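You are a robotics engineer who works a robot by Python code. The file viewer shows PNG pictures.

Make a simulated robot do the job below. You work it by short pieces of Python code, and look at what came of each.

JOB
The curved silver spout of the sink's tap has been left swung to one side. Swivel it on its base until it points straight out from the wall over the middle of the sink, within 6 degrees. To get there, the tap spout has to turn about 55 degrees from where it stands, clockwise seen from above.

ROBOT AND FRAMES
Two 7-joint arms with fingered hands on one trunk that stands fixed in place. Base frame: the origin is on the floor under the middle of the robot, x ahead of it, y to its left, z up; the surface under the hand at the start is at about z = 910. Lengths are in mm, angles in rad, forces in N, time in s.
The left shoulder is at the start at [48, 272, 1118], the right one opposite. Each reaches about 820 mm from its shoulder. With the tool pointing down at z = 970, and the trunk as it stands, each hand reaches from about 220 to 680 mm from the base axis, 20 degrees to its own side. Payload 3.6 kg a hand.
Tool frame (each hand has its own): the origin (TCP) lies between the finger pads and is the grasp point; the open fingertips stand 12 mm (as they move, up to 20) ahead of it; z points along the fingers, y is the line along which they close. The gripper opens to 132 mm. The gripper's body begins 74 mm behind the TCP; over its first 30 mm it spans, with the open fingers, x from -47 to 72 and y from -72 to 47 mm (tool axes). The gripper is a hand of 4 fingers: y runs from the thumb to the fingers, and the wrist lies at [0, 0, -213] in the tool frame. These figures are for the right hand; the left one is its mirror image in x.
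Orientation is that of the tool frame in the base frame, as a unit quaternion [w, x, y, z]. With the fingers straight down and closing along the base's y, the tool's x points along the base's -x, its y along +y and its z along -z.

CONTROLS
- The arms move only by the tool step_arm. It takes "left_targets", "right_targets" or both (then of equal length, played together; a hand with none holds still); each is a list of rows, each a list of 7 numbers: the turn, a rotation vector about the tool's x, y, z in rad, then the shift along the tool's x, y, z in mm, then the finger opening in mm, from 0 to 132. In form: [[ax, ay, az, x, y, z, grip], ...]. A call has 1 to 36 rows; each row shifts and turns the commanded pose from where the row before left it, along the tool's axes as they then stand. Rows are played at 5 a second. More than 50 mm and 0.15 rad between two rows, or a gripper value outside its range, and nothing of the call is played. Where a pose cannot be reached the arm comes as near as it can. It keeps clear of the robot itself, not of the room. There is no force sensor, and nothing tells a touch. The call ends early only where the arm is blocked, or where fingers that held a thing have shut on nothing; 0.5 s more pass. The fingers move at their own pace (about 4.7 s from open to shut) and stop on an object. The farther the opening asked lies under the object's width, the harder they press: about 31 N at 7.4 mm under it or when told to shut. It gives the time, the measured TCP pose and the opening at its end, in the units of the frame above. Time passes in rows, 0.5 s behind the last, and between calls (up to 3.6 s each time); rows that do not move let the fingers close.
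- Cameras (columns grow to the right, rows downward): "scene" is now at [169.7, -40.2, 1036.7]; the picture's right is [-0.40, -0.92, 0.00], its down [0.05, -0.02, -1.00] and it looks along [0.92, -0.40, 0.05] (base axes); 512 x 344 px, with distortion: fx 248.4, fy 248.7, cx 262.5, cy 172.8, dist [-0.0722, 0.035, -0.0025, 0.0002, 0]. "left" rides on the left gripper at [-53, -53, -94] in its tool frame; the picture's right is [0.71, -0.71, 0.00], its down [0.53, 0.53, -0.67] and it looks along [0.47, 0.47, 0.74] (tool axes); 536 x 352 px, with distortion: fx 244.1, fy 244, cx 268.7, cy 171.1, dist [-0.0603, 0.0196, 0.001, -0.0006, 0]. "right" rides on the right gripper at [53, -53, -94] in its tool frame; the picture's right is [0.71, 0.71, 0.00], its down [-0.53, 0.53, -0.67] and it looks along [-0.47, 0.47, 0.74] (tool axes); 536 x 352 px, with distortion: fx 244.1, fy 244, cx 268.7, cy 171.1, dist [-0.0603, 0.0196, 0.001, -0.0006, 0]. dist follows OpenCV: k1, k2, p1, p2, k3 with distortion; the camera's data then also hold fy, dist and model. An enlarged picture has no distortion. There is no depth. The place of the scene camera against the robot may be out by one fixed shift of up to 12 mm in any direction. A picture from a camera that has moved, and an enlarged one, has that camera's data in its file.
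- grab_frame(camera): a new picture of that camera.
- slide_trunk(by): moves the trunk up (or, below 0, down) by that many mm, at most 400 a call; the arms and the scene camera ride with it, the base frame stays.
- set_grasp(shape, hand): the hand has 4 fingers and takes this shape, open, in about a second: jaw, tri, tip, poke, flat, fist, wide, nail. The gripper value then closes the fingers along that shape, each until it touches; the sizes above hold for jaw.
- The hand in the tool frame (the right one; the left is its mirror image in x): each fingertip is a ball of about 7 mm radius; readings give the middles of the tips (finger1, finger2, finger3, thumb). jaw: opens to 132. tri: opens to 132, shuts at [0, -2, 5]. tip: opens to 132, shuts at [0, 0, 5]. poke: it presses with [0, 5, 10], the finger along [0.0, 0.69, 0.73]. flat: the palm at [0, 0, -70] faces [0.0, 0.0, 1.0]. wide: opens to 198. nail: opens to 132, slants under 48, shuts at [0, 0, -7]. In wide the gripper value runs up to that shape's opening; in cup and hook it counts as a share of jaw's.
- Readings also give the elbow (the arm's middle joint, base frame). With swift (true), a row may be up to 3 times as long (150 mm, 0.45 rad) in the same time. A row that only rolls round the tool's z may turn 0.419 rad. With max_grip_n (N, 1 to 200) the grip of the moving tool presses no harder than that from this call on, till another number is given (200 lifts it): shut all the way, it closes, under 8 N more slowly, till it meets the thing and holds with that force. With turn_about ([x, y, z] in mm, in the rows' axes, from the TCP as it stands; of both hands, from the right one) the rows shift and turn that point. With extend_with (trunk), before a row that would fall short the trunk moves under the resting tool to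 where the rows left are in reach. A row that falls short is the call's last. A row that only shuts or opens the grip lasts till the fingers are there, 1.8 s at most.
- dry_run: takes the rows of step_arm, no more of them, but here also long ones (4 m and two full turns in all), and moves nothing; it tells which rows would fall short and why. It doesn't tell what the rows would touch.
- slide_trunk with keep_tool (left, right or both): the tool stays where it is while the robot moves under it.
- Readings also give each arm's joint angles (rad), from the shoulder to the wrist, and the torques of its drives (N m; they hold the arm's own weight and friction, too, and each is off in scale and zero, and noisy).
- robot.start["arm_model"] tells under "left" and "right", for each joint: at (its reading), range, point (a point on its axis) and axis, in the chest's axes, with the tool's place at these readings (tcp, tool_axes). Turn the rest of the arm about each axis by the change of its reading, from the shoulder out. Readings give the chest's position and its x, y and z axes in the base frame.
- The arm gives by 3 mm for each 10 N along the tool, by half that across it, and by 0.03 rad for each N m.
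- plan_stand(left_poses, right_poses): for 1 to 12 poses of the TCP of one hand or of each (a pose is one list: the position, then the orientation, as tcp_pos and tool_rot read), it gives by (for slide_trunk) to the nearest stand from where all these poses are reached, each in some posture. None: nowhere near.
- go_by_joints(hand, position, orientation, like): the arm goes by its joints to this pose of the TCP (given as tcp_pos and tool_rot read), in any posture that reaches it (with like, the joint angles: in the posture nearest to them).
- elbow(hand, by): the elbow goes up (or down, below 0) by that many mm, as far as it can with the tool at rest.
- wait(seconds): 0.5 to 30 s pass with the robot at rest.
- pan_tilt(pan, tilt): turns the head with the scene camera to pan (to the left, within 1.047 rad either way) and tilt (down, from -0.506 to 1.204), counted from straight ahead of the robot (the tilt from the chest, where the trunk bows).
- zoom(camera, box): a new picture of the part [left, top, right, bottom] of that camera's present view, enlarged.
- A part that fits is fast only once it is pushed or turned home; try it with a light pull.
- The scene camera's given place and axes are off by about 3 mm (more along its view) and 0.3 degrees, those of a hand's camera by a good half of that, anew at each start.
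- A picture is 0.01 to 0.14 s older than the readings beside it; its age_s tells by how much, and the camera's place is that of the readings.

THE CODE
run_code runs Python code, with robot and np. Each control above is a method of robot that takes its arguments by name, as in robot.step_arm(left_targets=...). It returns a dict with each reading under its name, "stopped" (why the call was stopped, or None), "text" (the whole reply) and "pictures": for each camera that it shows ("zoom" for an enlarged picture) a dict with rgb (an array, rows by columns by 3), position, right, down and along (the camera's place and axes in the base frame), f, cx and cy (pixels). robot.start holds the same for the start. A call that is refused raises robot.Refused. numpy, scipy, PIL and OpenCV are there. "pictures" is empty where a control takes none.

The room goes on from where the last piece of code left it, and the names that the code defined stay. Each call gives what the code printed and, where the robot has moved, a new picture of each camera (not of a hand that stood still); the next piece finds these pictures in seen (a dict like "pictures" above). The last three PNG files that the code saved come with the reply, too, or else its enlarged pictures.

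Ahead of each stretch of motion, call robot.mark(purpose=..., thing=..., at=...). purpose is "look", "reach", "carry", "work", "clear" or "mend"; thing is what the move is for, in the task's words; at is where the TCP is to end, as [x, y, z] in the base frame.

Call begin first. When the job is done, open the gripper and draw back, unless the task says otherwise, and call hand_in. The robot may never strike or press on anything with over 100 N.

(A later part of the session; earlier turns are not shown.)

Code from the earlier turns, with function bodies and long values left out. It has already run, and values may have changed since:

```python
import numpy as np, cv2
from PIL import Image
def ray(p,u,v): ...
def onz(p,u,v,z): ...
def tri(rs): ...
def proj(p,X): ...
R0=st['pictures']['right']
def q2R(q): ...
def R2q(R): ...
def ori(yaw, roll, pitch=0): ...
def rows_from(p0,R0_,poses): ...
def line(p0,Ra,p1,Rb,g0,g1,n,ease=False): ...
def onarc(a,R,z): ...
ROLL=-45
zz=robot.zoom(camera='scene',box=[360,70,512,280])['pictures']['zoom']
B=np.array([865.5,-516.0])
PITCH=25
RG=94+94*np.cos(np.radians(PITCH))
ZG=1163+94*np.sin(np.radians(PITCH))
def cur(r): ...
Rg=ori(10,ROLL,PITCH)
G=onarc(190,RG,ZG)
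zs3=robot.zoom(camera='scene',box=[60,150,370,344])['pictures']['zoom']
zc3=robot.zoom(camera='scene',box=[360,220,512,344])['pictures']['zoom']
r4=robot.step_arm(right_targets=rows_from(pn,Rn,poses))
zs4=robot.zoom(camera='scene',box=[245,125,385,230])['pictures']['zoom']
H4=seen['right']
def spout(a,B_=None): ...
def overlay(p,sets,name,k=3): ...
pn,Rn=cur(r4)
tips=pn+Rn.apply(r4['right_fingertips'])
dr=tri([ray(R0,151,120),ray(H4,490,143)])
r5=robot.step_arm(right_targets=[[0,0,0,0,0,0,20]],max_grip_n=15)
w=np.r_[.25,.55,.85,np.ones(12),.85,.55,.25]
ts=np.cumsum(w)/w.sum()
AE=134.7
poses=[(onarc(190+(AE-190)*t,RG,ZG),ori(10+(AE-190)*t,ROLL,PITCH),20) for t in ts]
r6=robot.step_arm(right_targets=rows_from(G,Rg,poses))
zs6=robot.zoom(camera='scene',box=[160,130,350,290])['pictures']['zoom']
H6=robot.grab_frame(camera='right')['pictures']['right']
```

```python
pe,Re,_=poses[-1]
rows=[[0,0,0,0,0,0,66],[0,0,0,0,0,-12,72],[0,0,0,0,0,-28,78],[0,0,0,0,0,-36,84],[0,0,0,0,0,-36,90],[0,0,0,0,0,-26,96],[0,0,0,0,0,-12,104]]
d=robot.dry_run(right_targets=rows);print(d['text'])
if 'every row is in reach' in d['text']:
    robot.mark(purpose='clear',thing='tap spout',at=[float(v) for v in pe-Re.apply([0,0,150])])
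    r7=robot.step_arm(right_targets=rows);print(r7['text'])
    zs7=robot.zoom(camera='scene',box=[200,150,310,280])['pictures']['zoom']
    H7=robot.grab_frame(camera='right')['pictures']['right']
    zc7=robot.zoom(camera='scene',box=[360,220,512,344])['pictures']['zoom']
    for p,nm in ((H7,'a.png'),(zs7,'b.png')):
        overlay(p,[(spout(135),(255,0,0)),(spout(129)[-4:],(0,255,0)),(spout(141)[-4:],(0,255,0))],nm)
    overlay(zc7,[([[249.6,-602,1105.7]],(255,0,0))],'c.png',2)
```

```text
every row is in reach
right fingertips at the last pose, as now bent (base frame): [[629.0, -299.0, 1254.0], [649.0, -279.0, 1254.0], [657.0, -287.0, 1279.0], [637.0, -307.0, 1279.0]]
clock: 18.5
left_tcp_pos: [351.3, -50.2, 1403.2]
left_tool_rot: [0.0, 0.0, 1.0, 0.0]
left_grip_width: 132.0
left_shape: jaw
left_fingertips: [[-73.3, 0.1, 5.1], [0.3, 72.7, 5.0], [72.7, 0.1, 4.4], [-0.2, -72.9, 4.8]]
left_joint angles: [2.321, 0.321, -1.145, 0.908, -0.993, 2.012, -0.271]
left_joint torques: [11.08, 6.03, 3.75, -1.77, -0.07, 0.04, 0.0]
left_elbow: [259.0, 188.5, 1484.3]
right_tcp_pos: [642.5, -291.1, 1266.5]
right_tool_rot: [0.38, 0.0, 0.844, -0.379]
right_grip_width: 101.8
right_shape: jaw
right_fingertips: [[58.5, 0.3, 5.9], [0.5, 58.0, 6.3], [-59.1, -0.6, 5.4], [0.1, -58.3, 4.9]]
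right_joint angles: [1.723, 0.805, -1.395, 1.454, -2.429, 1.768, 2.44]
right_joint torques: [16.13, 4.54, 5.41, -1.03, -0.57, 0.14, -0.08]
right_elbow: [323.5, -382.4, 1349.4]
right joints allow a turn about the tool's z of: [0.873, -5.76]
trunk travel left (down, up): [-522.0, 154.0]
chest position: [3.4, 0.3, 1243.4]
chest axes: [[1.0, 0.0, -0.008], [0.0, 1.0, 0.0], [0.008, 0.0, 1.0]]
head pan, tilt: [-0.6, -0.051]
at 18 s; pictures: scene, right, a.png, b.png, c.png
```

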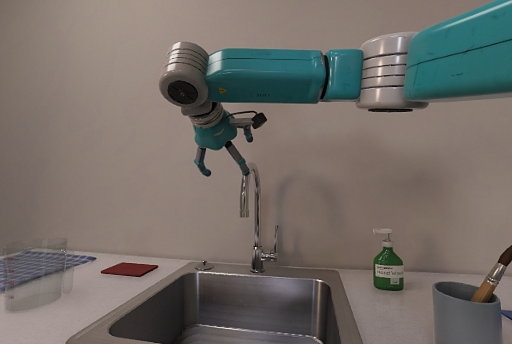

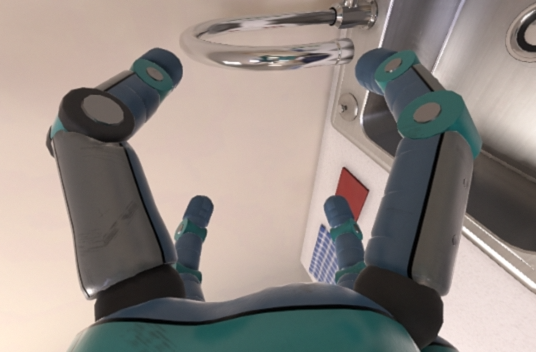

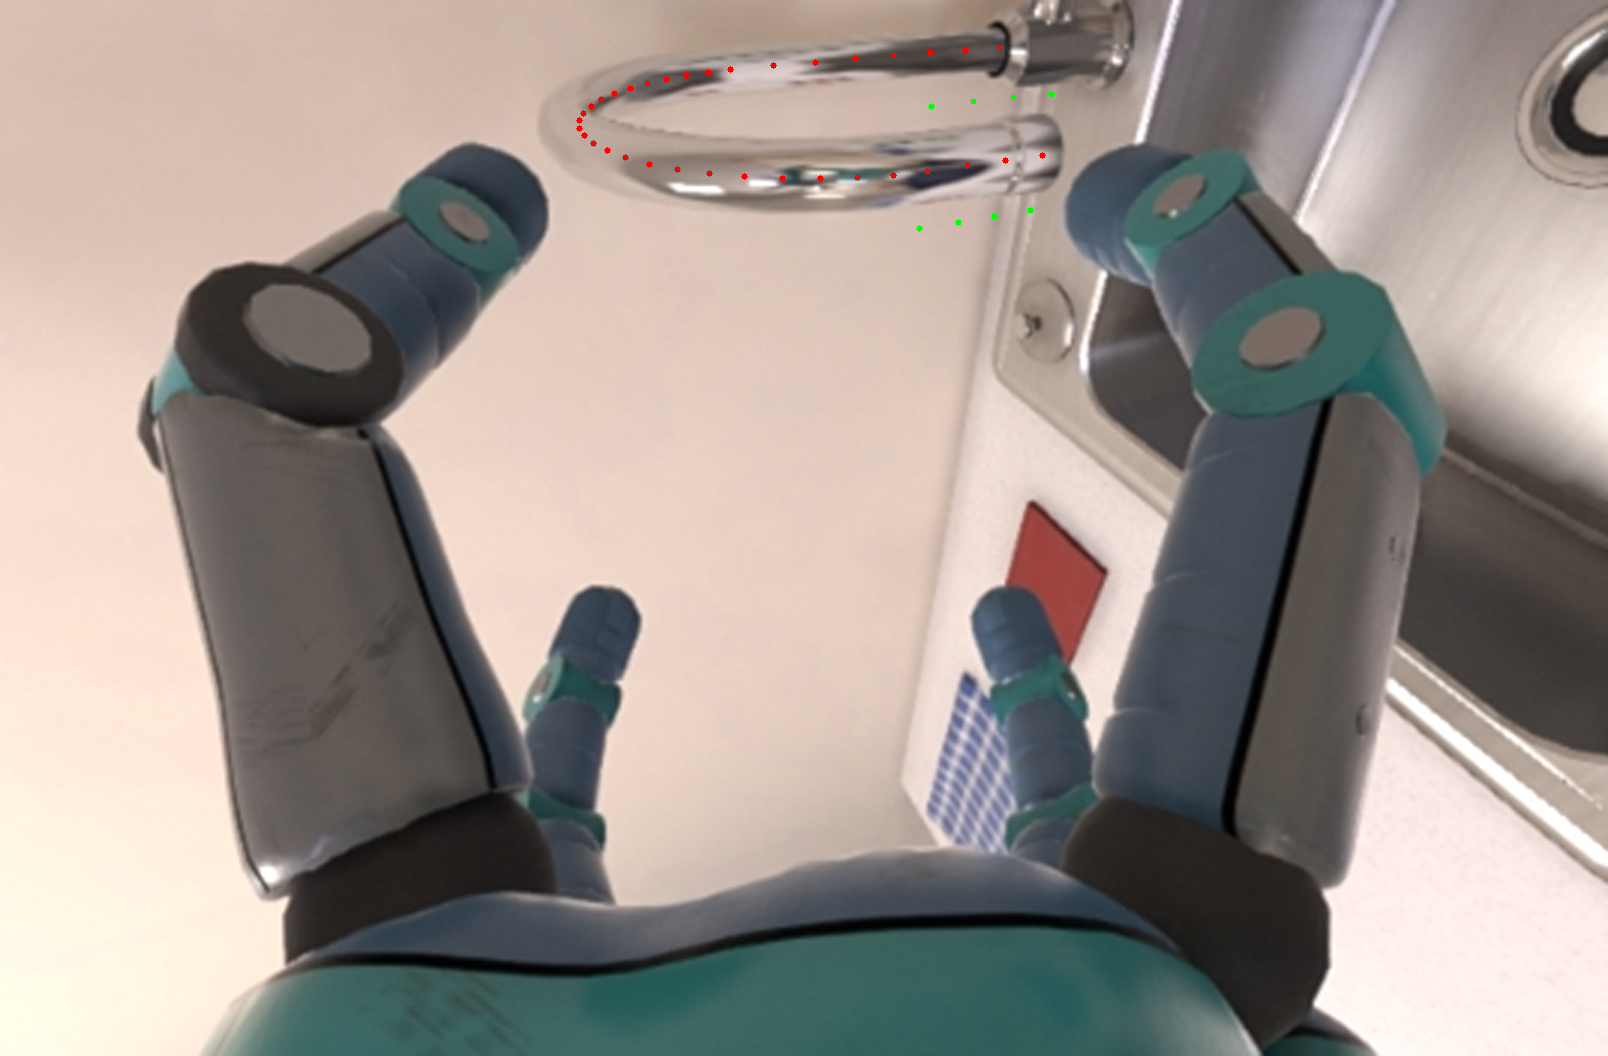

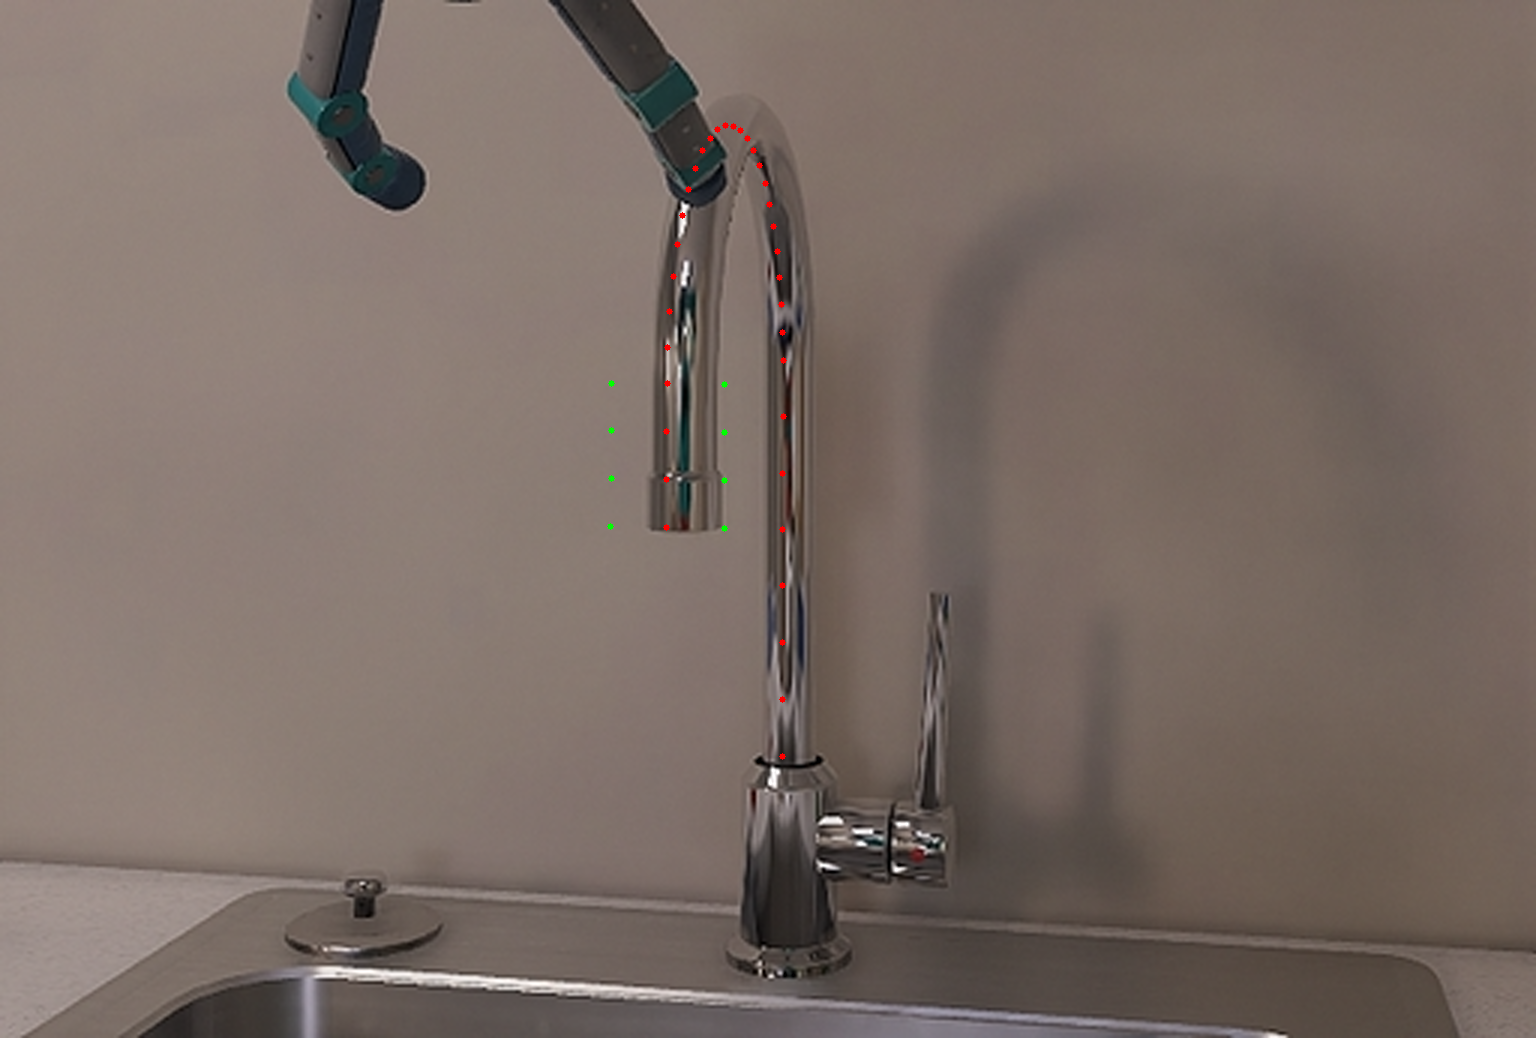

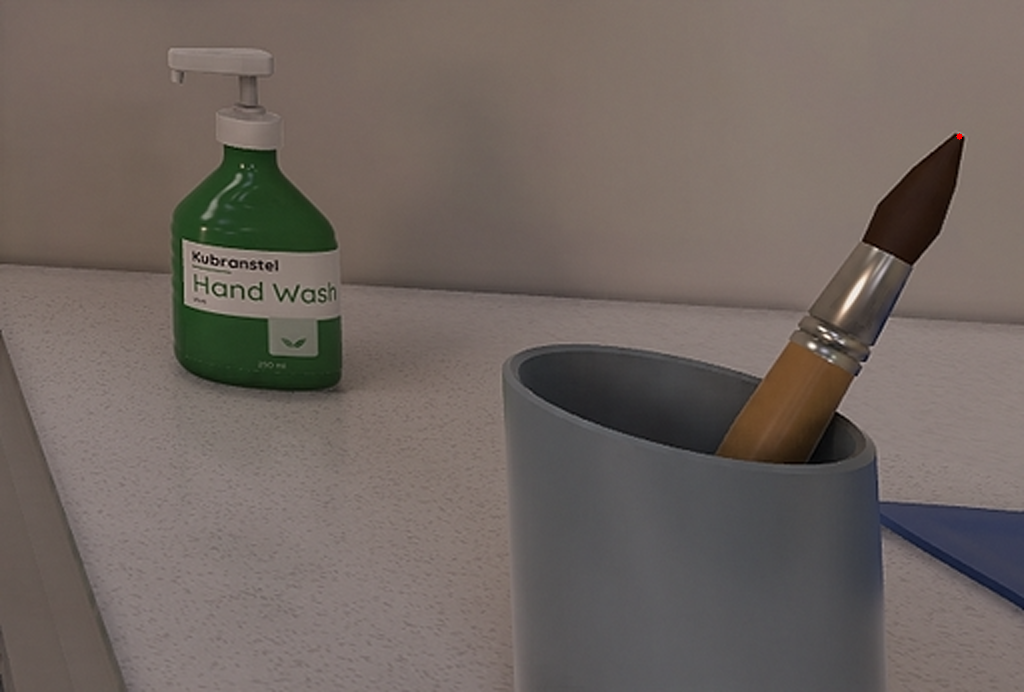

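Request:
hand_in()

```text
Handed in.
```

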